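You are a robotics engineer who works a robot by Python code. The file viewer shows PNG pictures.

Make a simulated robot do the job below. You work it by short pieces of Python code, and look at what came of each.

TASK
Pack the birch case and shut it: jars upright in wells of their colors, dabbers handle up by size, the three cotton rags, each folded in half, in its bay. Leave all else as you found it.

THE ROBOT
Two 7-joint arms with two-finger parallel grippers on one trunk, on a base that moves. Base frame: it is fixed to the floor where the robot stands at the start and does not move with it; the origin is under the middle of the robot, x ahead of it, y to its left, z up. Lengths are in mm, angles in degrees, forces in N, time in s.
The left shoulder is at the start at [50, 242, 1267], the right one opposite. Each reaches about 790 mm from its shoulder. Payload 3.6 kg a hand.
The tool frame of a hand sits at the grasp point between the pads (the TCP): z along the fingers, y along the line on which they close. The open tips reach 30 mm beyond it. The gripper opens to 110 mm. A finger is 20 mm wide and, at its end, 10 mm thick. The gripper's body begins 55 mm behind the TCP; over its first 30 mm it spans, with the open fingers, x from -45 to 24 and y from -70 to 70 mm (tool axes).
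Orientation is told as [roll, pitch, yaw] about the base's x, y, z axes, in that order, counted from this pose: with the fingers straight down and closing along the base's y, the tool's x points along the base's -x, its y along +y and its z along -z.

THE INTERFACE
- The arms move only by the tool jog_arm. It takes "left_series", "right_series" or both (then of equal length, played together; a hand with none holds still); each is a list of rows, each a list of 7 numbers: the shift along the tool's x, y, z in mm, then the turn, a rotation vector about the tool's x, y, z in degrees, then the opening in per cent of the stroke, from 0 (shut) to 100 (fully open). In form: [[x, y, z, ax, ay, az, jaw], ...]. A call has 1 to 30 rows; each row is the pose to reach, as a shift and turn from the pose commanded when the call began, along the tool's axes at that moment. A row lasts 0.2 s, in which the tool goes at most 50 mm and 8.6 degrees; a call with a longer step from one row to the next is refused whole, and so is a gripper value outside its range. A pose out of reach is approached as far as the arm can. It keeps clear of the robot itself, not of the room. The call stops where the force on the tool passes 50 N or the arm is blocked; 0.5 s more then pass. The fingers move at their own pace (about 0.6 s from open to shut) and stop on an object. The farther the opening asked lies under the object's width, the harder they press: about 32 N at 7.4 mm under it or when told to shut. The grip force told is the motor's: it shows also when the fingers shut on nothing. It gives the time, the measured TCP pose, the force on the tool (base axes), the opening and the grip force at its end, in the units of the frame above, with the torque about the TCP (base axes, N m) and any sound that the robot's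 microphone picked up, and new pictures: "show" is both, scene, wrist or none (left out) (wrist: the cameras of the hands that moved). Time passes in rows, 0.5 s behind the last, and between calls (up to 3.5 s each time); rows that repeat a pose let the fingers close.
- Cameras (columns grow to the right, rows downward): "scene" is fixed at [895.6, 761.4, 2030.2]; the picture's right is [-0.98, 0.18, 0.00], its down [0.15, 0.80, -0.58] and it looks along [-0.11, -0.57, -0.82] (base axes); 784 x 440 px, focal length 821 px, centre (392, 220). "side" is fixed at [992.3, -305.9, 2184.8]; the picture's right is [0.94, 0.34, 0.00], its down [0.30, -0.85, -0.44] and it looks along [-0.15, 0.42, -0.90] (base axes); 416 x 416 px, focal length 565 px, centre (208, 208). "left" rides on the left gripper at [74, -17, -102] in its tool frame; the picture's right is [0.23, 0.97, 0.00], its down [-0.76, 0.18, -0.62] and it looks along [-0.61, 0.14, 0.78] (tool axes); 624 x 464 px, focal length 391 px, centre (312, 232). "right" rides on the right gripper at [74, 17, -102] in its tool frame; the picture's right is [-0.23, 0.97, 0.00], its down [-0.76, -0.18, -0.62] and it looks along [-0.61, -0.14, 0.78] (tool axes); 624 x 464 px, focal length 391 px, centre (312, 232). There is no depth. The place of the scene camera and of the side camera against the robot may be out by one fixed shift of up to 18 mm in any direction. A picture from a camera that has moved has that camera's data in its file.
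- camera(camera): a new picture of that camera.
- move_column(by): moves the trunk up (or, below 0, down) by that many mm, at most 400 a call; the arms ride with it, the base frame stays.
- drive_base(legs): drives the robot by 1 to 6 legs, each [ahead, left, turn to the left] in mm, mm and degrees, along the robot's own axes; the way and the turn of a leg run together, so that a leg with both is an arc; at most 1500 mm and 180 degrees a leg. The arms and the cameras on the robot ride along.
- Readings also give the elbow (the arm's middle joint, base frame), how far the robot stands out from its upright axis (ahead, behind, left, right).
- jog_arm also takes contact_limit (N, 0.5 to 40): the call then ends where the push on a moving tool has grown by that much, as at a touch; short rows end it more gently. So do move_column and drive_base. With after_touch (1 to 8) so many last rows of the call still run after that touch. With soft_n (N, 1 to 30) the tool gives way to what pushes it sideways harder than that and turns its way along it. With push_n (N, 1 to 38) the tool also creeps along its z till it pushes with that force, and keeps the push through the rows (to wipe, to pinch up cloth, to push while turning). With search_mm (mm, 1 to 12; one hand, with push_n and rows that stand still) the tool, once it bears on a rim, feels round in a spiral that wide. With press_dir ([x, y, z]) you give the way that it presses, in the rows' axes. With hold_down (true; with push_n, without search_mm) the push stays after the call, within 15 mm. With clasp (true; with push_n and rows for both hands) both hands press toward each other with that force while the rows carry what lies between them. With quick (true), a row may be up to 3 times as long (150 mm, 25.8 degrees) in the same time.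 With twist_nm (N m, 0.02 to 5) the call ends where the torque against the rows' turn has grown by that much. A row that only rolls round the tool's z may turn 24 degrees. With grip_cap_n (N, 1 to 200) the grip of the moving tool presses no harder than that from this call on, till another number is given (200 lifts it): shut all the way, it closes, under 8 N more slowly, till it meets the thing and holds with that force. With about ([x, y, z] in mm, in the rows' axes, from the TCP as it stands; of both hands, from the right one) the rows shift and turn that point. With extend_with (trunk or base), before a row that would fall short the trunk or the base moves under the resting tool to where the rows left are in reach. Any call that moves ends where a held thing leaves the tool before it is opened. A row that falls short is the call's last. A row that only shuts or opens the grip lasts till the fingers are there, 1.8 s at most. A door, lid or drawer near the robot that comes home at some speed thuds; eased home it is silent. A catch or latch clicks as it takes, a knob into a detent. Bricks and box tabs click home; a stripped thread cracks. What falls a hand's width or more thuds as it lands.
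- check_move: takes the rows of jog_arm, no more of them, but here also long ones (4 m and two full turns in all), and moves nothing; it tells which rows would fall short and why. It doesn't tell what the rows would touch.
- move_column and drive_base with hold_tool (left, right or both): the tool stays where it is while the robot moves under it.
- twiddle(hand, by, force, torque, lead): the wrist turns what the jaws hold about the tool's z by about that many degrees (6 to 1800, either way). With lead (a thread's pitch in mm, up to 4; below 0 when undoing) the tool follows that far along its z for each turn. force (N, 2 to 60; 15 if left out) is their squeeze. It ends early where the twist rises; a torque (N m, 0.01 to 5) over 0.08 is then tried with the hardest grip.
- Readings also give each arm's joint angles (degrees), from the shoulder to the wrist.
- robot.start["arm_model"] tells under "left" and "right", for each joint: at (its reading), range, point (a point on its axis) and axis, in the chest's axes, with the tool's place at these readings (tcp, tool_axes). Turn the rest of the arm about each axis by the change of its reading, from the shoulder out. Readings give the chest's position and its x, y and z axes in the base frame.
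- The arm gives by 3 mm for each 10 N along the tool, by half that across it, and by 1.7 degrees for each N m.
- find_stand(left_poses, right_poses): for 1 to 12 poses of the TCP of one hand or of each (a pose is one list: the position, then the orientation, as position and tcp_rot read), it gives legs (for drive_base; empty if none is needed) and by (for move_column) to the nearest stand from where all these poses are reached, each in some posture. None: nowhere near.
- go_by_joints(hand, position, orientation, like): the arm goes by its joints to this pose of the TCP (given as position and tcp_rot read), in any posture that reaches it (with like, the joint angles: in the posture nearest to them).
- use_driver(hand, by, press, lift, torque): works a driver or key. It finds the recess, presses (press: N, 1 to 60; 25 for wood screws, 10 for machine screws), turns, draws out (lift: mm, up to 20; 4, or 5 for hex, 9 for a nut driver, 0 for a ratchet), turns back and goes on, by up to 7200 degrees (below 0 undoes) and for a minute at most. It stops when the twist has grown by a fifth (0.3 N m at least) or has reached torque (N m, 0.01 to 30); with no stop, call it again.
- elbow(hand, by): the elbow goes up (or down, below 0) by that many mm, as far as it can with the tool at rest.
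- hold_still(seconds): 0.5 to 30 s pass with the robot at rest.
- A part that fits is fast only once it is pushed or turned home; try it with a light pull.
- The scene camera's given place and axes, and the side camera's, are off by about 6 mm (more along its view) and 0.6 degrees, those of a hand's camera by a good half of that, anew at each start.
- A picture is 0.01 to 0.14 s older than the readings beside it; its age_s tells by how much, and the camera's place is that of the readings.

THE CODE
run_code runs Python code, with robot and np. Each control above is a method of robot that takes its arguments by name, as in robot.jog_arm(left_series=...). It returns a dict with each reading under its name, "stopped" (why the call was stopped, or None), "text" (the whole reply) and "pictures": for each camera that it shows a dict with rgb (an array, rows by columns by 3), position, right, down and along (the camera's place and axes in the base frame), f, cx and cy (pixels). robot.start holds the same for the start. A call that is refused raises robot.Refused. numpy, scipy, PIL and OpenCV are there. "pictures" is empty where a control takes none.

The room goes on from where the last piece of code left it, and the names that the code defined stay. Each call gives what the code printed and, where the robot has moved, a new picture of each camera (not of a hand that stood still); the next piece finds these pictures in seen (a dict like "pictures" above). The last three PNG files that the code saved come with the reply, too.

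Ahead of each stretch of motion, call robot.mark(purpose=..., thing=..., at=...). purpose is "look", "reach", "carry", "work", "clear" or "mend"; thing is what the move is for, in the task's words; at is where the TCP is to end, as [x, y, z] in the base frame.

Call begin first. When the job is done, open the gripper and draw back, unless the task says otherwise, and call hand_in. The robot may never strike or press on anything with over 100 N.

Request:
begin()

```text
The code runs in /workdir/runs/start0.
time: 0.0
left_position: [397.3, 246.4, 1142.2]
left_tcp_rot: [-0.2, -0.4, 0.1]
left_wrist_force: [0.0, 0.0, 0.0]
left_wrist_torque: [0.0, 0.0, 0.0]
left_opening: 109.9
left_finger_force: 0.0
left_joint angles: [96.1, 56.9, -78.4, 120.0, 140.3, -124.7, 107.5]
left_elbow: [243.9, 486.8, 1276.8]
right_position: [489.3, -80.8, 1122.1]
right_tcp_rot: [0.3, -0.3, 0.3]
right_wrist_force: [0.0, 0.0, 0.0]
right_wrist_torque: [0.0, 0.0, 0.0]
right_opening: 109.9
right_finger_force: 0.1
right_joint angles: [114.6, 20.5, -109.3, 89.4, -99.2, 93.6, -144.4]
right_elbow: [338.0, -325.0, 1360.0]
trunk travel left (down, up): [-382.0, 382.0]
robot x, y, heading: [0.1, 0.3, -0.0]
stands out: [550.0, 290.0, 560.0, 400.0]
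chest position: [31.0, -0.0, 1268.1]
chest axes: [[0.9964, 0.0, -0.0848], [0.0, 1.0, -0.0001], [0.0848, 0.0001, 0.9964]]
at 0 s; pictures: scene, right, left, side
```

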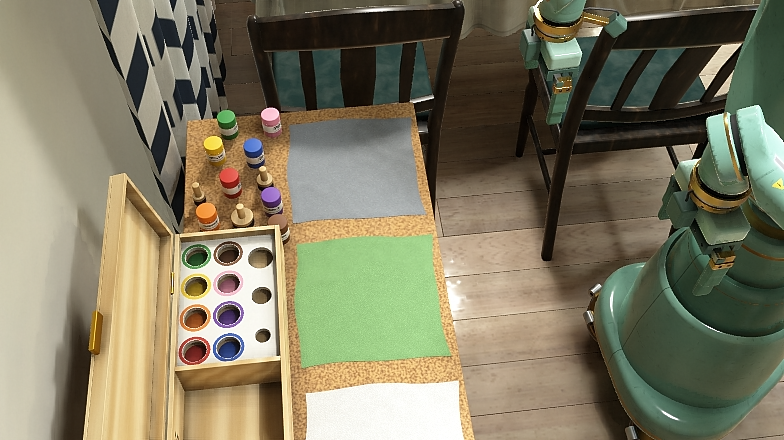

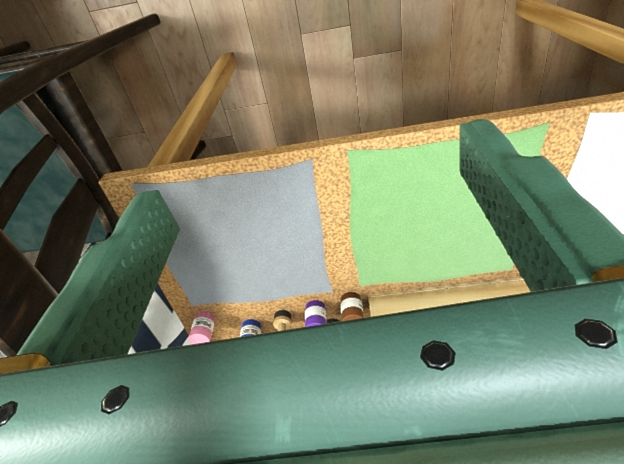

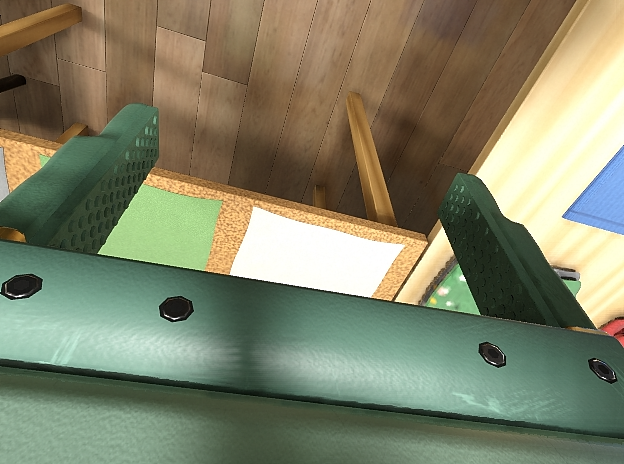

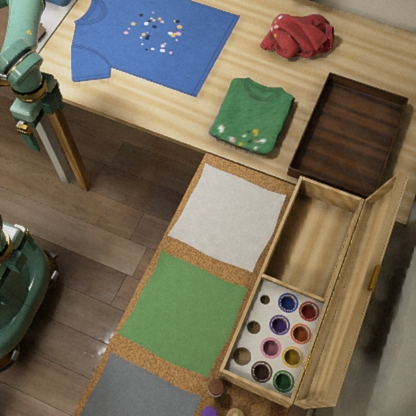

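```python
import numpy as np, cv2
from PIL import Image
print(robot.start.keys())
P=robot.start['pictures']
for k,v in P.items():
    print(k,{a:(b if a!='rgb' else b.shape) for a,b in v.items()})
print(robot.start['arm_model'])
def save(img,name,s=1,box=None):
    if box is not None:
        img=img[box[1]:box[3],box[0]:box[2]]
    im=cv2.resize(np.ascontiguousarray(img),None,fx=s,fy=s,interpolation=cv2.INTER_CUBIC)
    Image.fromarray(im).save(name)
save(P['scene']['rgb'],'a.png',4,(150,80,480,440))
save(P['side']['rgb'],'b.png',4,(70,130,416,416))
```

```text
dict_keys(['stopped', 'text', 'time', 'left_position', 'left_tcp_rot', 'left_wrist_force', 'left_wrist_torque', 'left_opening', 'left_finger_force', 'left_joint angles', 'left_elbow', 'right_position', 'right_tcp_rot', 'right_wrist_force', 'right_wrist_torque', 'right_opening', 'right_finger_force', 'right_joint angles', 'right_elbow', 'trunk travel left (down, up)', 'robot x, y, heading', 'stands out', 'chest position', 'chest axes', 'pictures', 'arm_model'])
scene {'position': array([ 895.6,  761.4, 2030.2]), 'right': array([-0.9832,  0.1826,  0.    ]), 'down': array([ 0.1493,  0.8036, -0.5761]), 'along': array([-0.1052, -0.5664, -0.8174]), 'f': 821.1, 'cx': 392.0, 'cy': 220.0, 'age_s': 0.103, 'rgb': (440, 784, 3)}
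right {'position': array([ 413.8,  -64.1, 1222.8]), 'right': array([0.2225, 0.9749, 0.0067]), 'down': array([ 0.7591, -0.1775,  0.6263]), 'along': array([ 0.6117, -0.1342, -0.7795]), 'f': 390.9, 'cx': 312.0, 'cy': 232.0, 'age_s': 0.123, 'rgb': (464, 624, 3)}
left {'position': array([ 322. ,  229.9, 1243.3]), 'right': array([-0.229 ,  0.9734, -0.0042]), 'down': array([0.7568, 0.1807, 0.6281]), 'along': array([ 0.6122,  0.1407, -0.7782]), 'f': 390.9, 'cx': 312.0, 'cy': 232.0, 'age_s': 0.11, 'rgb': (464, 624, 3)}
side {'position': array([ 992.3, -305.9, 2184.8]), 'right': array([0.9422, 0.335 , 0.    ]), 'down': array([ 0.3007, -0.8457, -0.441 ]), 'along': array([-0.1477,  0.4155, -0.8975]), 'f': 564.9, 'cx': 208.0, 'cy': 208.0, 'age_s': 0.101, 'rgb': (416, 416, 3)}
{'left': {'at': [96.06, 56.89, -78.44, 119.97, 140.29, -124.71, 107.55], 'range': [[-66.0, 170.0], [-23.0, 147.0], [-147.0, 147.0], [2.0, 144.0], [-164.0, 164.0], [-164.0, 164.0], [-172.0, 172.0]], 'point': [[19.3, 173.6, 0.2], [19.3, 241.6, 0.2], [70.2, 320.0, 5.7], [212.0, 487.3, 26.7], [275.7, 419.4, 52.5], [357.4, 246.6, 95.4], [362.5, 246.5, 40.6]], 'axis': [[0.0, -1.0, -0.0001], [-0.1061, -0.0001, 0.9944], [-0.5432, -0.8376, -0.058], [0.2708, -0.1094, -0.9564], [-0.4171, 0.8821, -0.2189], [-0.869, 0.2606, 0.4208], [-0.0926, 0.0029, 0.9957]], 'slides': [False, False, False, False, False, False, False], 'tcp': [375.0, 246.1, -93.8], 'tool_axes': [[-0.9957, -0.0024, -0.0926], [-0.0021, 1.0, -0.0031], [0.0926, -0.0029, -0.9957]]}, 'right': {'at': [114.61, 20.46, -109.32, 89.39, -99.22, 93.57, -144.42], 'range': [[-66.0, 170.0], [-23.0, 147.0], [-147.0, 147.0], [2.0, 144.0], [-164.0, 164.0], [-164.0, 164.0], [-172.0, 172.0]], 'point': [[19.3, -173.8, 0.2], [19.3, -241.8, 0.2], [99.1, -274.6, 36.8], [297.8, -325.1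, 117.3], [363.7, -254.5, 114.1], [451.2, -82.1, 83.0], [456.2, -81.8, 28.2]], 'axis': [[0.0, -1.0, -0.0001], [0.4169, 0.0001, -0.9089], [0.8516, -0.3497, 0.3906], [-0.2884, 0.3098, 0.906], [0.4469, 0.8804, -0.1588], [-0.4603, 0.7042, -0.5405], [0.0909, 0.0053, -0.9958]], 'slides': [False, False, False, False, False, False, False], 'tcp': [468.5, -81.0, -106.2], 'tool_axes': [[-0.9958, -0.0052, -0.091], [-0.0057, 1.0, 0.0048], [0.0909, 0.0053, -0.9958]]}}
at 0 s; pictures: a.png, b.png
```

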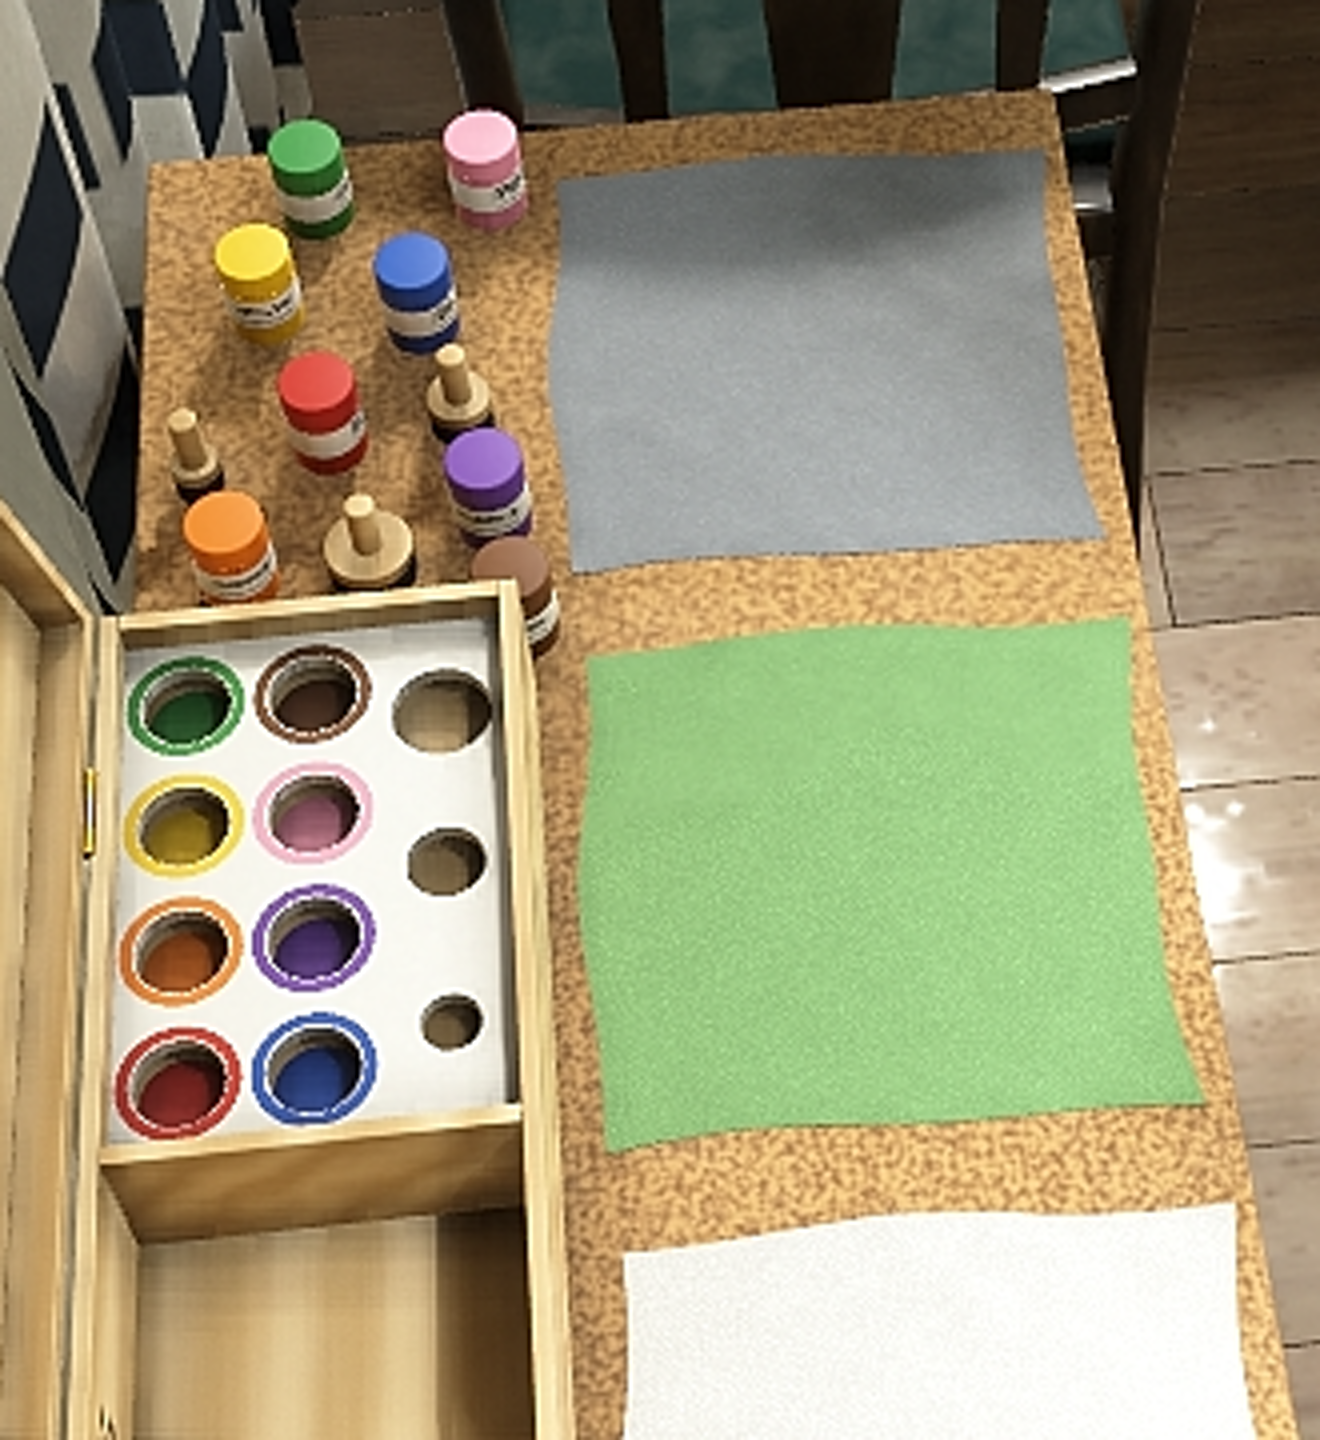

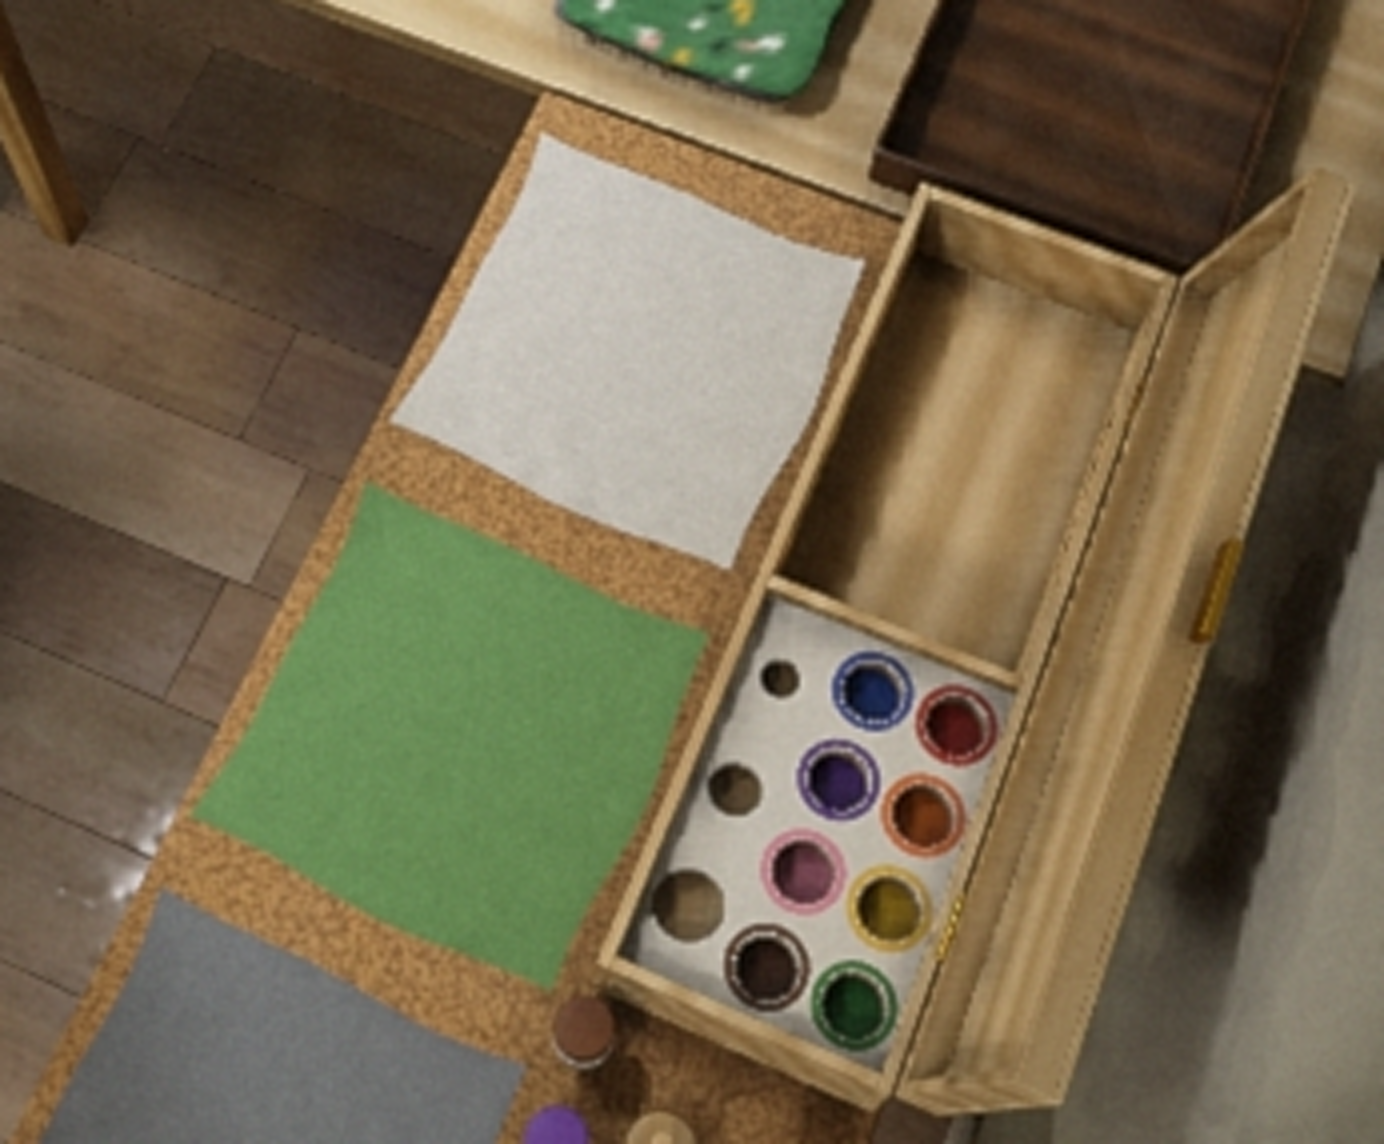

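```python
def ray(c,uv):
    d=np.array(c['along'])+np.array(c['right'])*(uv[0]-c['cx'])/c['f']+np.array(c['down'])*(uv[1]-c['cy'])/c['f']
    return np.array(c['position'],float),d/np.linalg.norm(d)
def proj(c,p):
    d=np.array(p,float)-c['position']
    z=d@c['along']
    return np.stack([c['cx']+c['f']*(d@c['right'])/z,c['cy']+c['f']*(d@c['down'])/z],-1)
def onz(c,uv,z):
    o,d=ray(c,uv); return o+d*(z-o[2])/d[2]
def tri(obs):
    A=np.zeros((3,3));b=np.zeros(3)
    for c,uv in obs:
        o,d=ray(c,uv);M=np.eye(3)-np.outer(d,d);A+=M;b+=M@o
    p=np.linalg.solve(A,b)
    return p,[np.round(proj(c,p)-uv,1) for c,uv in obs]
np.set_printoptions(precision=1,suppress=True,linewidth=160)
S=lambda x,y:np.array([150+x/4,80+y/4])
D=lambda x,y:np.array([70+x/4,130+y/4])
pts={'g+-':(S(588,658),D(552,990)),'g--':(S(1130,618),D(192,818)),'g-+':(S(1204,1103),D(368,482)),'g++':(S(608,1153),D(710,632)),
'y++':(S(574,573),D(525,1068)),'y-+':(S(1103,537),D(165,890)),'w+-':(S(624,1253),D(730,570)),'w--':(S(1234,1203),D(390,420)),
'green':(S(185,705),D(854,1005)),'brown':(S(313,693),D(766,966)),'yellow':(S(184,825),D(889,908)),'pink':(S(313,812),D(803,871)),
'orange':(S(181,951),D(923,815)),'purple':(S(314,937),D(838,779)),'red':(S(178,1083),D(957,724)),'blue':(S(314,1068),D(873,690)),
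'dL':(S(441,711),D(688,905)),'dM':(S(447,861),D(735,789)),'dS':(S(452,1022),D(779,678)),
'case--':(S(516,579),D(601,964)),'case+-':(S(103,617),D(890,1097)),'div-':(S(521,1110),D(772,583)),'div+':(S(103,1158),D(1018,682)),
'browncap':(S(510,567),D(583,1026)),'purplecap':(S(484,459),D(557,1137))}
for k,(a,b) in pts.items():
    print(k,*tri([(P['scene'],a),(P['side'],b)]))
save(P['right']['rgb'],'a.png',2.5,(60,80,624,380))
save(P['left']['rgb'],'b.png',2.5,(0,100,624,360))
save(P['scene']['rgb'],'c.png',4,(60,150,330,440))
```

```text
g+- [914.4 -84.8 777.2] [array([ 0.4, -0.1]), array([0.3, 0.1])]
g-- [666.6 -61.7 776.3] [array([0.1, 0. ]), array([0.1, 0. ])]
g-+ [687.8 184.6 778.3] [array([ 0.3, -0.1]), array([0.2, 0.1])]
g++ [935.3 161.8 778.3] [array([ 0.3, -0. ]), array([0.2, 0.1])]
y++ [ 914.9 -132.7  777.8] [array([ 0.6, -0.1]), array([0.5, 0.2])]
y-+ [ 669.3 -108.3  777.2] [array([ 0.2, -0. ]), array([0.2, 0.1])]
w+- [934.4 206.6 778. ] [array([ 0.1, -0. ]), array([0.1, 0. ])]
w-- [685.7 231.2 779.5] [array([ 0.4, -0.1]), array([0.3, 0.1])]
green [1084.9  -45.4  846.6] [array([ 0.8, -0.1]), array([0.6, 0.2])]
brown [1030.8  -41.5  846.7] [array([ 0.7, -0.1]), array([0.5, 0.1])]
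yellow [1088.6   14.3  846.3] [array([ 0.6, -0.1]), array([0.5, 0.1])]
pink [1035.1   17.9  846.6] [array([ 0.7, -0.1]), array([0.5, 0.1])]
orange [1092.7   73.7  846.1] [array([ 0.6, -0.1]), array([0.4, 0.1])]
purple [1038.9   77.4  846.6] [array([ 0.6, -0.1]), array([0.4, 0.1])]
red [1096.8  133.7  847.2] [array([ 0.4, -0. ]), array([0.2, 0.1])]
blue [1043.2  137.   847.4] [array([ 0.4, -0.1]), array([0.3, 0.1])]
dL [977.7 -23.2 845.3] [array([ 0.8, -0.1]), array([0.6, 0.2])]
dM [982.5  51.2 845.7] [array([ 0.5, -0.1]), array([0.4, 0.1])]
dS [987.3 125.7 845.5] [array([ 0.6, -0.1]), array([0.4, 0.1])]
case-- [939.8 -74.9 860.6] [array([-0.1,  0.1]), array([-0.,  0.])]
case+- [1116.3  -89.   858.6] [array([ 0.4, -0. ]), array([0.3, 0.1])]
div- [964.4 177.1 860.8] [array([-0.1,  0.1]), array([-0.1, -0. ])]
div+ [1124.2  167.2  859.7] [array([ 0.6, -0.1]), array([0.4, 0.1])]
browncap [ 941.6 -105.7  827.6] [array([ 0.7, -0.1]), array([0.6, 0.2])]
purplecap [ 947.4 -168.   827.7] [array([ 0.5, -0.1]), array([0.4, 0.1])]
at 0 s; pictures: a.png, b.png, c.png
```

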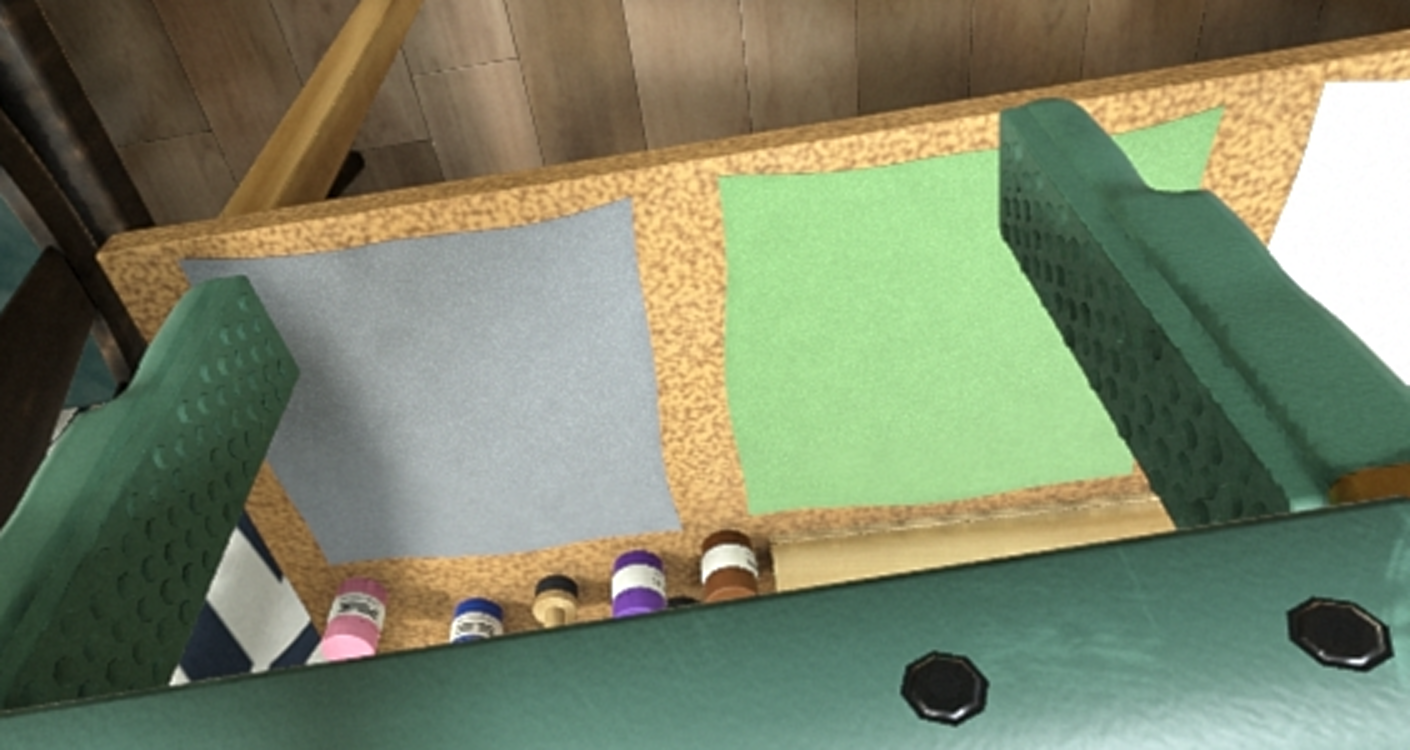

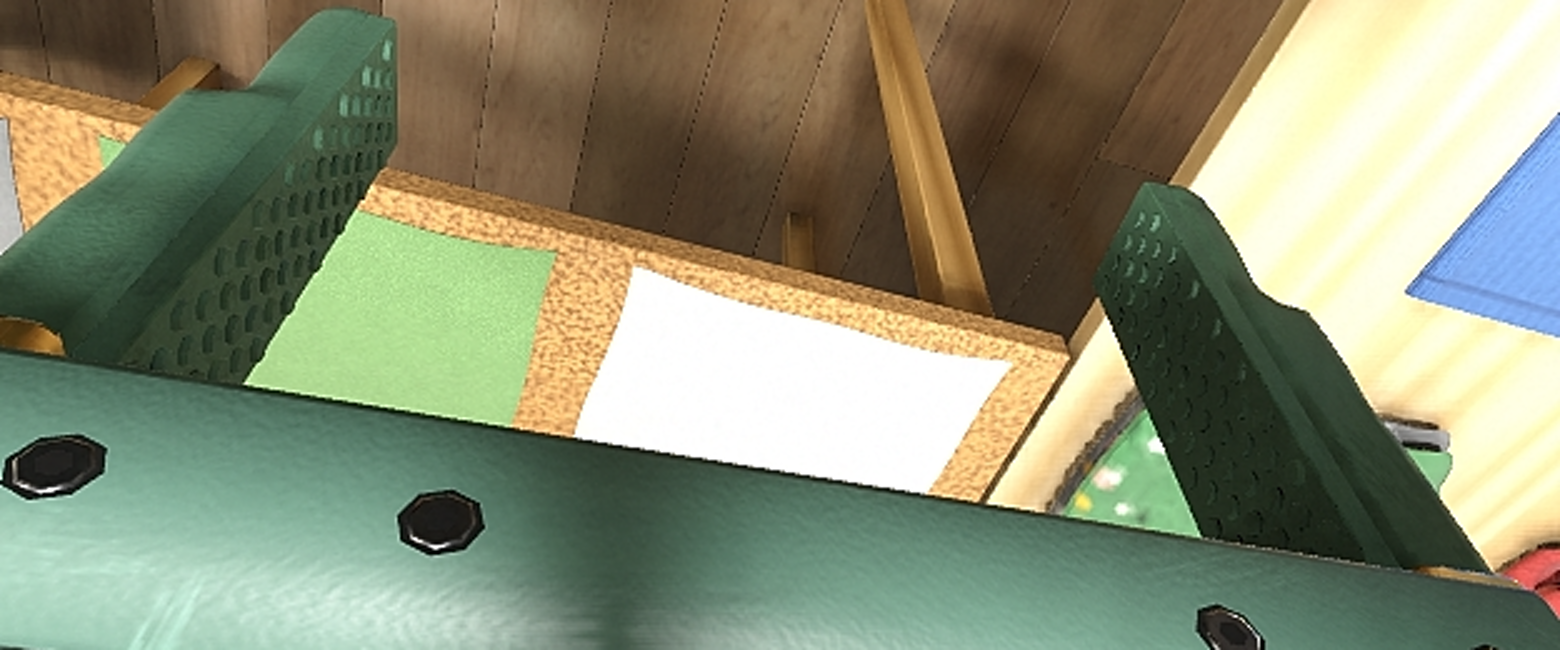

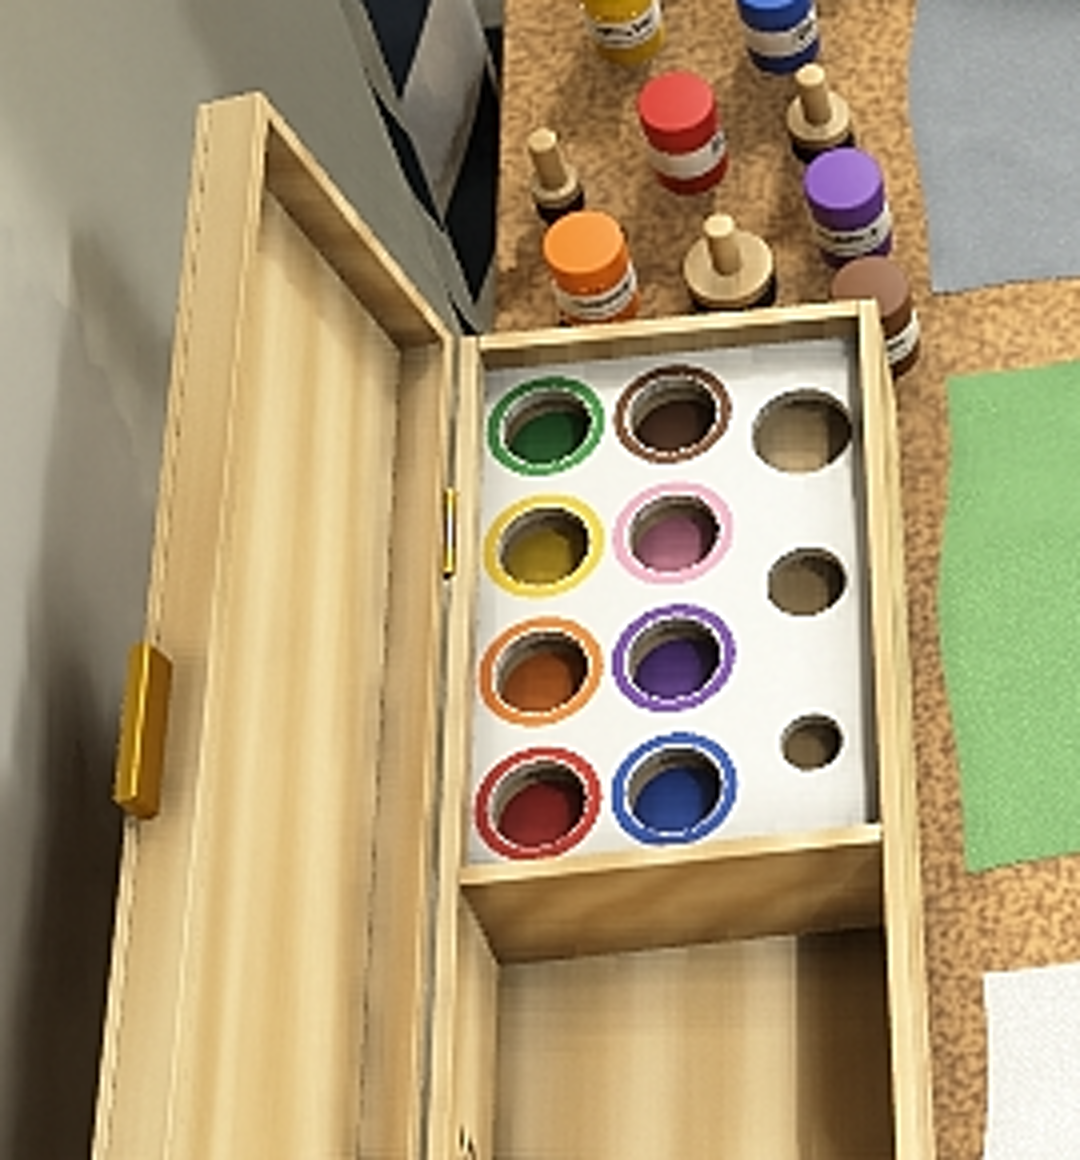

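```python
from scipy.spatial.transform import Rotation as Rot
from scipy.optimize import least_squares
Rr=lambda x,y:np.array([60+x/2.5,80+y/2.5])
Ll=lambda x,y:np.array([0+x/2.5,100+y/2.5])
obs={k:[('scene',a),('side',b)] for k,(a,b) in pts.items()}
obs['y-+']+=[('right',Rr(632,198)),('left',Ll(8,118))]
obs['y++']+=[('right',Rr(682,528))]
obs['y+-']=[('right',Rr(328,563)),('scene',S(558,181))]
obs['y--']=[('right',Rr(181,260)),('scene',S(1044,150))]
obs['g--']+=[('right',Rr(719,176)),('left',Ll(100,138))]
obs['g+-']+=[('right',Rr(749,515))]
obs['g-+']+=[('right',Rr(1225,106)),('left',Ll(557,253))]
obs['w--']+=[('right',Rr(1324,82)),('left',Ll(634,267))]
obs['w-+']=[('left',Ll(1012,361)),('side',D(542,132))]
def adj(c,x):
    R=Rot.from_rotvec(np.radians(x[3:6])).as_matrix()
    d=dict(c); d['position']=c['position']+x[:3]
    for k in('right','down','along'): d[k]=R@c[k]
    return d
cams=['scene','side','right','left']
names=list(obs)
X0=np.array([tri([(P[c],uv) for c,uv in obs[n]])[0] for n in names])
flat=[i for i,n in enumerate(names) if n[0] in 'gyw' and len(n)==3]
wl=[i for i,n in enumerate(names) if n in('green','brown','yellow','pink','orange','purple','red','blue')]
def res(v):
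    C={c:adj(P[c],v[6*i:6*i+6]) for i,c in enumerate(cams)}
    X=v[24:].reshape(-1,3); r=[]
    for i,n in enumerate(names):
        for c,uv in obs[n]: r+=list((proj(C[c],X[i])-uv)/0.5)
    for i,c in enumerate(cams):
        r+=list(v[6*i:6*i+3]/(10 if i<2 else 3.5))+list(v[6*i+3:6*i+6]/(0.5 if i<2 else 0.35))
    r+=list((X[flat,2]-X[flat,2].mean())/0.7)+list((X[wl,2]-X[wl,2].mean())/0.3)
    return np.array(r)
sol=least_squares(res,np.r_[np.zeros(24),X0.ravel()])
np.set_printoptions(precision=2)
print(sol.cost, sol.x[:24].reshape(4,6))
C0={c:adj(P[c],sol.x[6*i:6*i+6]) for i,c in enumerate(cams)}
X=dict(zip(names,sol.x[24:].reshape(-1,3)))
np.set_printoptions(precision=1)
for n in names: print(n,X[n])
zt=np.mean([X[names[i]][2] for i in flat]); print('table',zt)
zc=X['browncap'][2]
jars={'green':S(305,148),'pink':S(481,137),'yellow':S(253,253),'blue':S(412,262),'red':S(317,380),'purple':S(484,459),'orange':S(225,521),'brown':S(510,567)}
for k,uv in jars.items(): print(k,onz(C0['scene'],uv,zc))
```

```text
15.025846146081996 [[-7.14  1.57 -3.87 -0.1   0.25 -0.06]
 [-3.84  0.77  2.67 -0.45  0.25  0.18]
 [ 2.43 -1.89 -0.44  0.17  0.36 -0.34]
 [-1.09  1.61  0.59  0.26  0.03  0.12]]
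g+- [902.2 -93.4 763.5]
g-- [651.9 -70.1 763.6]
g-+ [672.3 178.8 763.4]
g++ [922.8 155.6 763.4]
y++ [ 903.  -140.8  763.9]
y-+ [ 653.3 -117.1  763. ]
w+- [921.8 200.9 763.4]
w-- [670.8 224.7 763.4]
green [1074.4  -52.5  833.7]
brown [1019.8  -48.7  833.7]
yellow [1077.9    7.7  833.7]
pink [1024.    11.3  833.7]
orange [1081.9   67.8  833.7]
purple [1027.8   71.3  833.7]
red [1086.   127.9  833.7]
blue [1032.1  131.2  833.7]
dL [966.2 -30.4 832.4]
dM [970.9  44.7 832.7]
dS [975.8 119.8 832.3]
case-- [927.7 -82.6 847.9]
case+- [1105.9  -96.4  846. ]
div- [952.2 171.6 847.7]
div+ [1113.8  161.9  846.7]
browncap [ 929.7 -113.8  814.5]
purplecap [ 935.5 -176.7  814.6]
y+- [ 881.7 -388.7  763.1]
y-- [ 632.9 -363.8  763.4]
w-+ [689.7 474.3 763.2]
table 763.3986233343295
green [1003.3 -385.6  814.5]
pink [ 916.8 -377.2  814.5]
yellow [1032.8 -321.5  814.5]
blue [ 957.7 -302.   814.5]
red [1007.9 -237.3  814.5]
purple [ 935.4 -176.7  814.5]
orange [1054.9 -162.7  814.5]
brown [ 930.  -113.7  814.5]
at 0 s; pictures: none, as the robot has not moved
```

```python
E=lambda x,y:np.array([60+x/4,150+y/4])
for n,a,b in [('lid tip rim -y',E(262,93),D(1058,1103)),('lid tip top -y',E(201,106),D(1062,1103)),('lid hinge -y',E(452,335),D(901,1095)),('clasp -y',E(150,648),D(1204,640)),('clasp +y',E(133,812),D(1232,542))]:
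    print(n,*tri([(C0['scene'],a),(C0['side'],b)]))
for n,uv,z in [('case-+',D(920,183),847),('case++',D(1180,274),847),('bayfloor++',D(1135,328),772),('bayfloor-+',D(915,245),772)]:
    print(n,onz(C0['side'],uv,z))
for n,uv,z in [('tab--',S(1052,90),763),('tab+-',S(150,163),763),('tab- mid',S(1292,1430),763),('bayfl+-',S(135,1243),772)]:
    print(n,onz(C0['scene'],uv,z))
print('tab-+',onz(C0['side'],D(543,95),763))
for pitch in (0,-20,-30):
    rp=[[1033,-321,812,0,pitch,0],[1003,-386,812,0,pitch,0],[1086,128,865,0,pitch,0],[1086,128,920,0,pitch,0],[930,-114,812,0,pitch,0],[1074,-52,865,0,pitch,0],[1070,-240,812,0,pitch,0]]
    r=robot.find_stand(right_poses=rp); print(pitch,r)
save(P['scene']['rgb'],'a.png',3,(400,0,784,440))
save(P['side']['rgb'],'b.png',3)
save(P['side']['rgb'],'c.png',8,(270,290,400,416))
```

```text
lid tip rim -y [1158.  -100.  1021.2] [array([-7.5,  0.8]), array([-5.8, -1.3])]
lid tip top -y [1170.6  -97.8 1020.3] [array([-0.4,  0.1]), array([-0.3, -0. ])]
lid hinge -y [1110.4  -94.2  851.5] [array([-0.7,  0.2]), array([-0.5, -0.1])]
clasp -y [1181.6  151.5 1034.1] [array([-0.8,  0.2]), array([-0.5, -0.1])]
clasp +y [1185.5  212.  1031.3] [array([0.2, 0. ]), array([0.1, 0. ])]
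case-+ [962.8 477.2 847. ]
case++ [1143.8  468.3  847. ]
bayfloor++ [1132.6  460.   772. ]
bayfloor-+ [971.6 471.6 772. ]
tab-- [ 620.3 -405.   763. ]
tab+- [1087.3 -438.3  763. ]
tab- mid [670.3 323.5 763. ]
bayfl+- [1116.8  164.3  772. ]
tab-+ [680.5 505.  763. ]
0 {'stopped': None, 'text': 'legs: [[525.0, 150.0, 0.0], [0.0, 0.0, 15.0]]\nby: -100.0', 'legs': [[525.0, 150.0, 0.0], [0.0, 0.0, 15.0]], 'by': -100.0, 'pictures': {}}
-20 {'stopped': None, 'text': 'legs: [[525.0, 150.0, 0.0]]\nby: -100.0', 'legs': [[525.0, 150.0, 0.0]], 'by': -100.0, 'pictures': {}}
-30 {'stopped': None, 'text': 'legs: [[450.0, 150.0, 0.0]]\nby: -200.0', 'legs': [[450.0, 150.0, 0.0]], 'by': -200.0, 'pictures': {}}
at 0 s; pictures: scene, side, a.png, b.png, c.png
```

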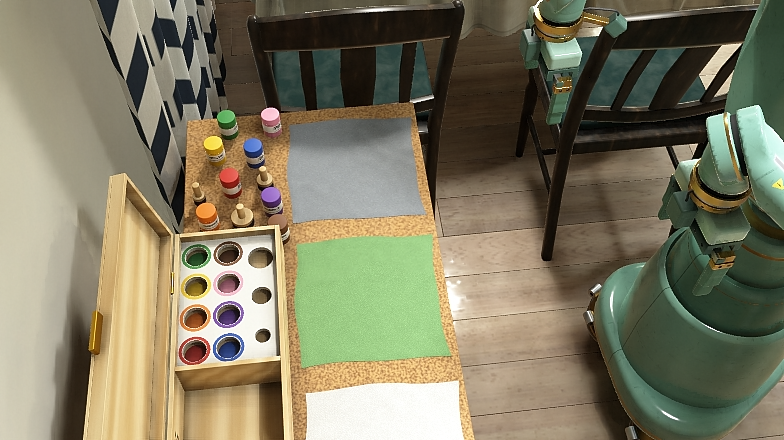

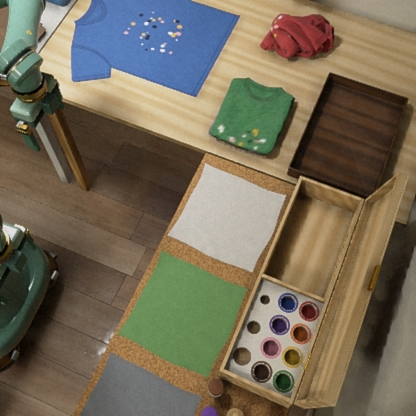

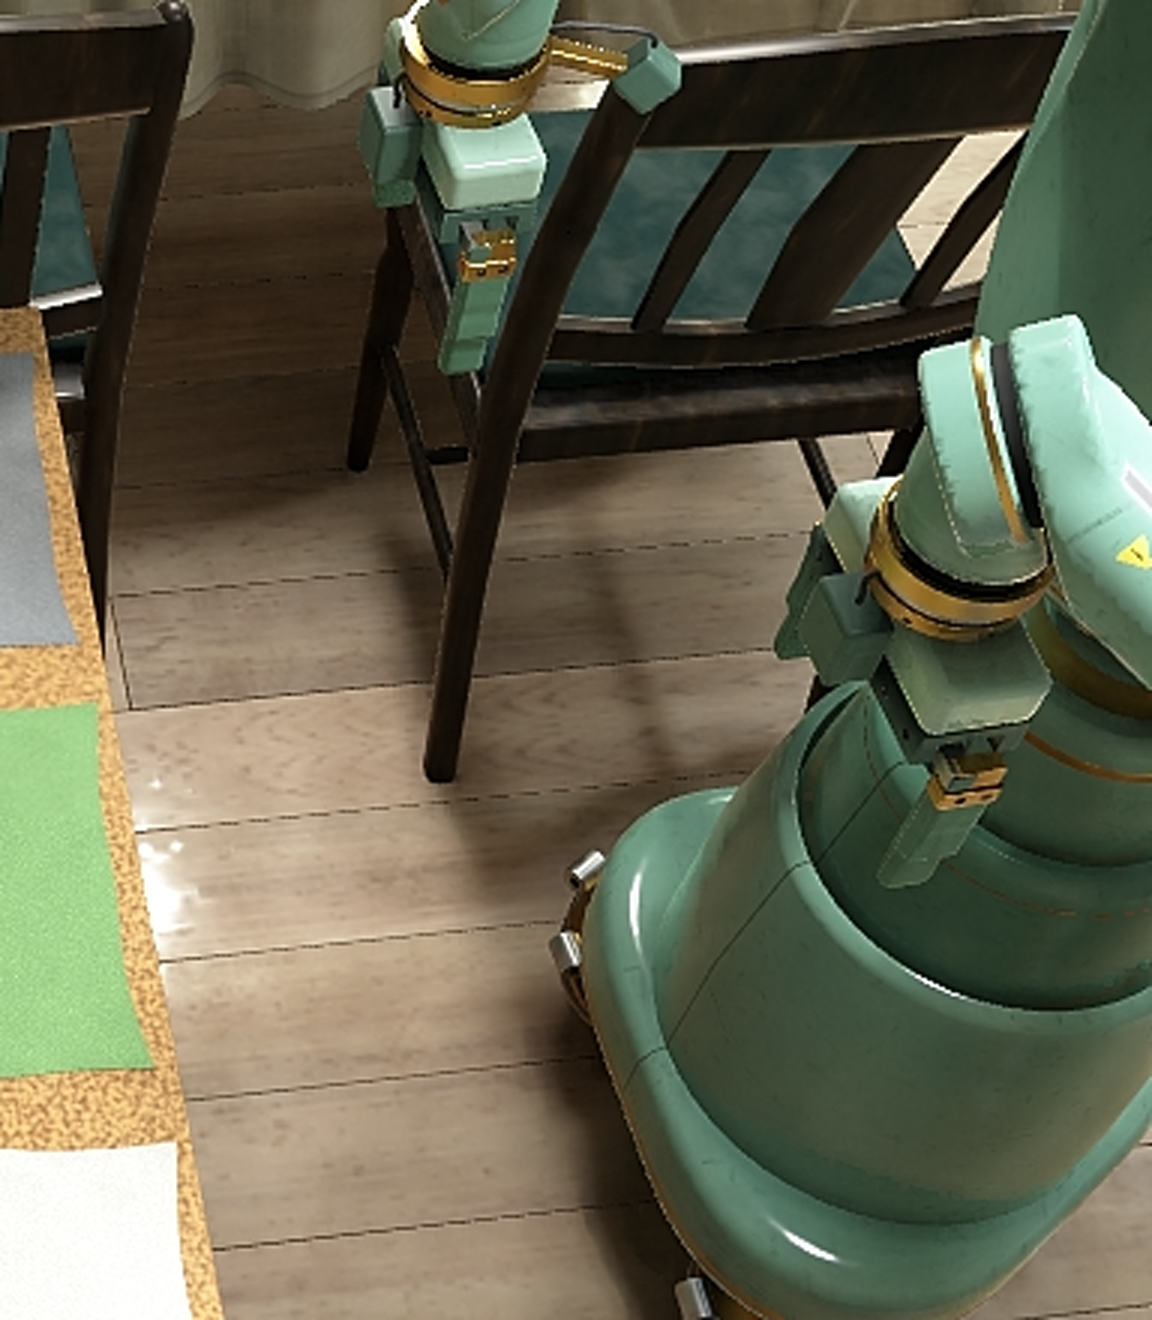

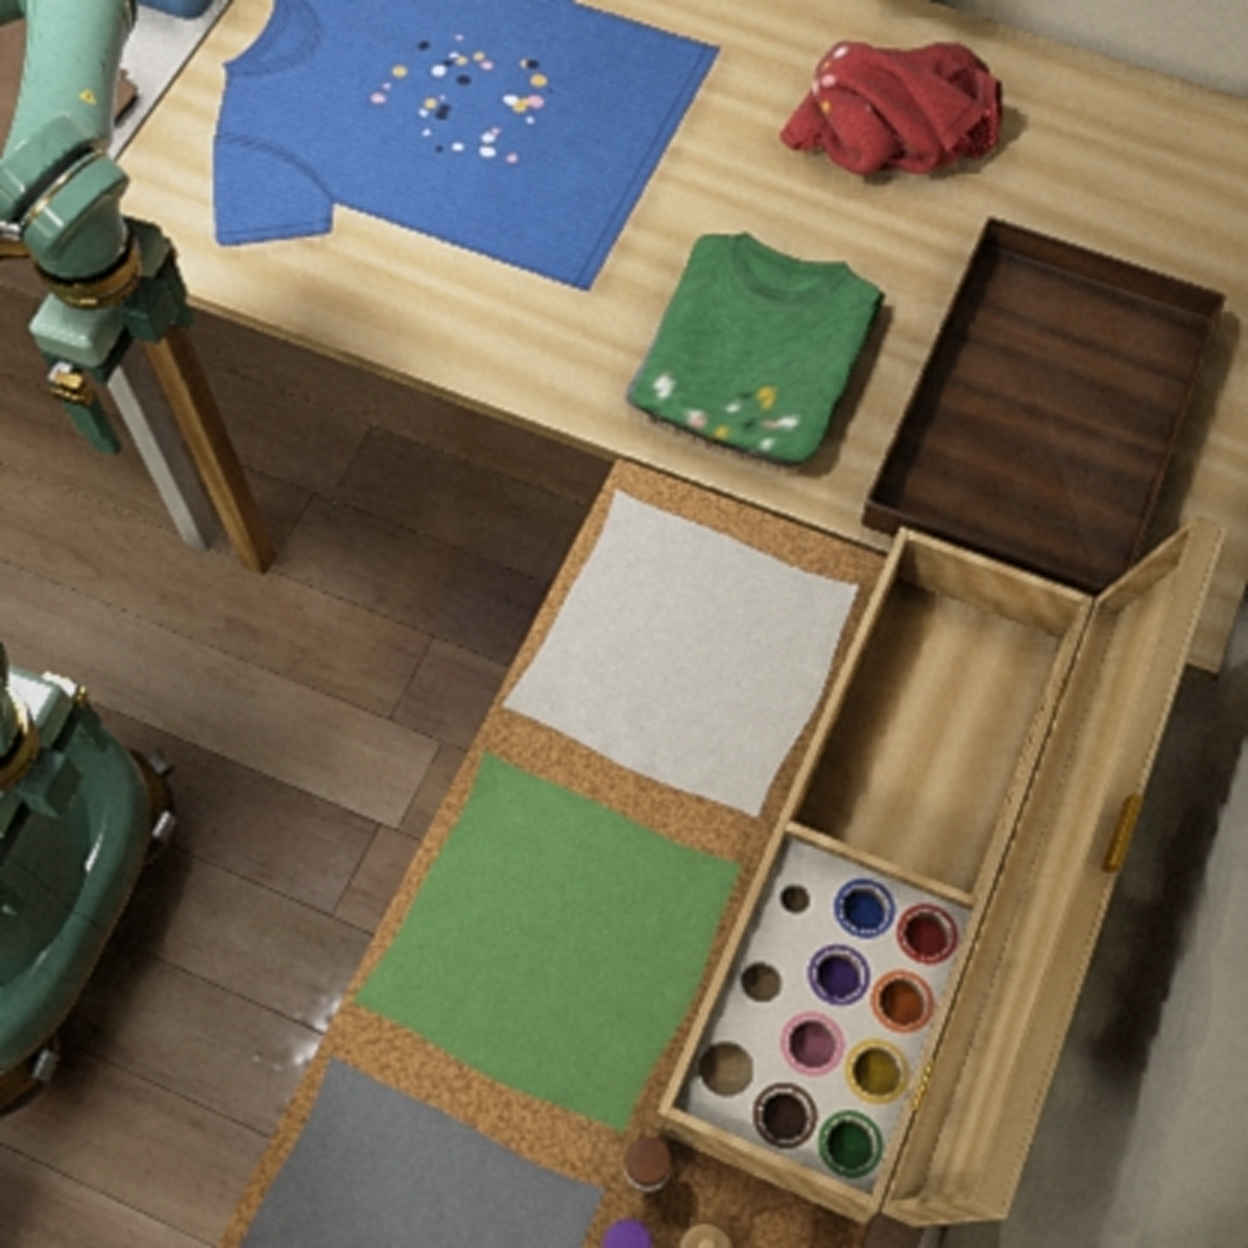

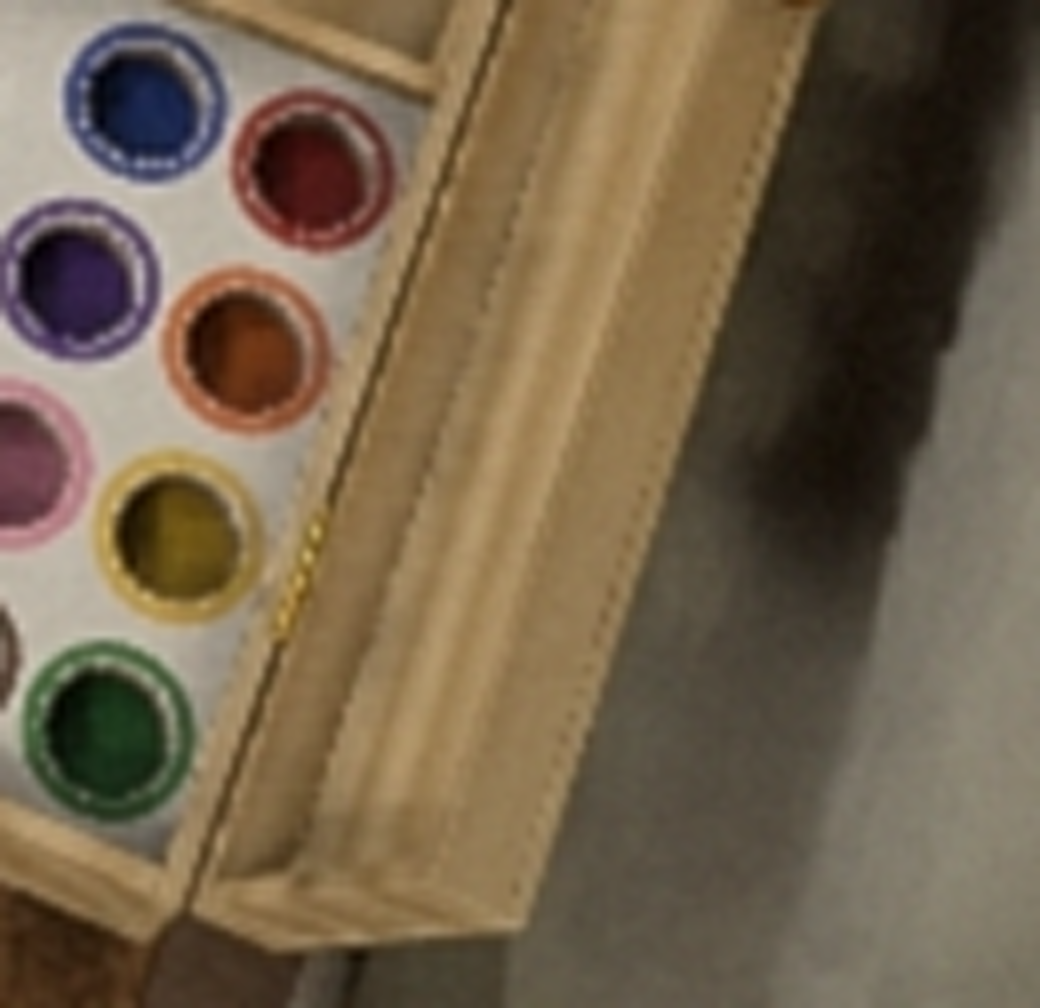

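```python
def ony(c,uv,y):
    o,d=ray(c,uv); return o+d*(y-o[1])/d[1]
F=lambda x,y:np.array([400+x/3,y/3])
for p in [(800,865),(665,1045),(625,1085),(815,860),(875,790),(905,760),(1000,660),(1040,590)]:
    print(p,ony(C0['scene'],F(*p),0))
print('chair foot',onz(C0['scene'],F(440,778),0),onz(C0['scene'],F(357,468),0))
G=lambda x,y:np.array([x/3,y/3])
print('left table foot',onz(C0['side'],G(260,570),0),'edge',onz(C0['side'],G(190,300),765),onz(C0['side'],G(600,452),765))
print('leg L',onz(C0['left'],(355,95),0),onz(C0['left'],Ll(800,213),0),'leg R',onz(C0['right'],(228,55),0),onz(C0['right'],(524,8),0))
print('chair back top',tri([(C0['scene'],(458,5)),(C0['right'],(0,60))]))
for z in (850,900,950,1000): print(z,onz(C0['scene'],(458,5),z),onz(C0['scene'],(252,18),z))
for by in [(0,),]:
  for pitch in (-20,-30,-40):
    for ps in ([[1086,128,865,0,pitch,0]],[[1033,-321,812,0,pitch,0]],[[1003,-386,812,0,pitch,0]]):
        print(pitch,ps,robot.find_stand(right_poses=ps)['text'].replace('\n',' '))
print(robot.check_move(right_series=[[-300,0,300,0,0,0,100]])['text'])
print(robot.check_move(right_series=[[-200,0,300,0,0,0,100]])['text'])
```

```text
(800, 865) [149.    0.  528.5]
(665, 1045) [183.3   0.  259.5]
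(625, 1085) [201.5   0.  193.9]
(815, 860) [139.    0.  532.3]
(875, 790) [122.1   0.  619.6]
(905, 760) [112.    0.  653.9]
(1000, 660) [ 84.1   0.  761.8]
(1040, 590) [ 85.2   0.  835.5]
chair foot [ 197.4 -426.1    0. ] [ 170.5 -820.2   -0. ]
left table foot [ 87.1 590.9   0. ] edge [200.5 538.8 765. ] [661.4 508.1 765. ]
leg L [720.8 467.9   0. ] [1073.5  441.5   -0. ] leg R [ 659.2 -365.6    0. ] [732.1 470.1  -0. ]
chair back top (array([ 489.1, -370.4,  947.3]), [array([28.4, 34.5]), array([-54.2,  95. ])])
850 [ 486.4 -588.2  850. ] [ 926.7 -626.   850. ]
900 [ 503.5 -530.8  900. ] [ 925.1 -567.   900. ]
950 [ 520.6 -473.4  950. ] [ 923.5 -508.   950. ]
1000 [ 537.7 -415.9 1000. ] [ 921.8 -448.9 1000. ]
-20 [[1086, 128, 865, 0, -20, 0]] legs: [[450.0, 225.0, 0.0]] by: -200.0
-20 [[1033, -321, 812, 0, -20, 0]] legs: [[375.0, -75.0, 0.0]] by: -200.0
-20 [[1003, -386, 812, 0, -20, 0]] legs: [[300.0, -75.0, 0.0]] by: -300.0
-30 [[1086, 128, 865, 0, -30, 0]] legs: [[450.0, 150.0, 0.0]] by: -200.0
-30 [[1033, -321, 812, 0, -30, 0]] legs: [[300.0, 0.0, 0.0]] by: -300.0
-30 [[1003, -386, 812, 0, -30, 0]] legs: [[300.0, 0.0, 0.0]] by: -300.0
-40 [[1086, 128, 865, 0, -40, 0]] legs: [[375.0, 150.0, 0.0]] by: -300.0
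-40 [[1033, -321, 812, 0, -40, 0]] legs: [[300.0, 0.0, 0.0]] by: -300.0
-40 [[1003, -386, 812, 0, -40, 0]] legs: [[300.0, -75.0, 0.0]] by: -200.0
right hand would fall short: row 1 (row 1: joint 7 at its end (1 is at the shoulder); short by 250.0 mm and 0.0 degrees; no clear posture reaches the last pose from here; it does with the base 100.0 mm ahead and 0.0 to the left and the trunk moved by -300.0; with extend_with the robot looks for a place from which the rows are in reach)
right hand would fall short: row 1 (row 1: joint 7 at its end (1 is at the shoulder); short by 146.0 mm and 0.0 degrees; the last pose is in reach with the trunk moved by -300.0 mm; with extend_with the robot looks for a place from which the rows are in reach)
at 0 s; pictures: scene, side
```

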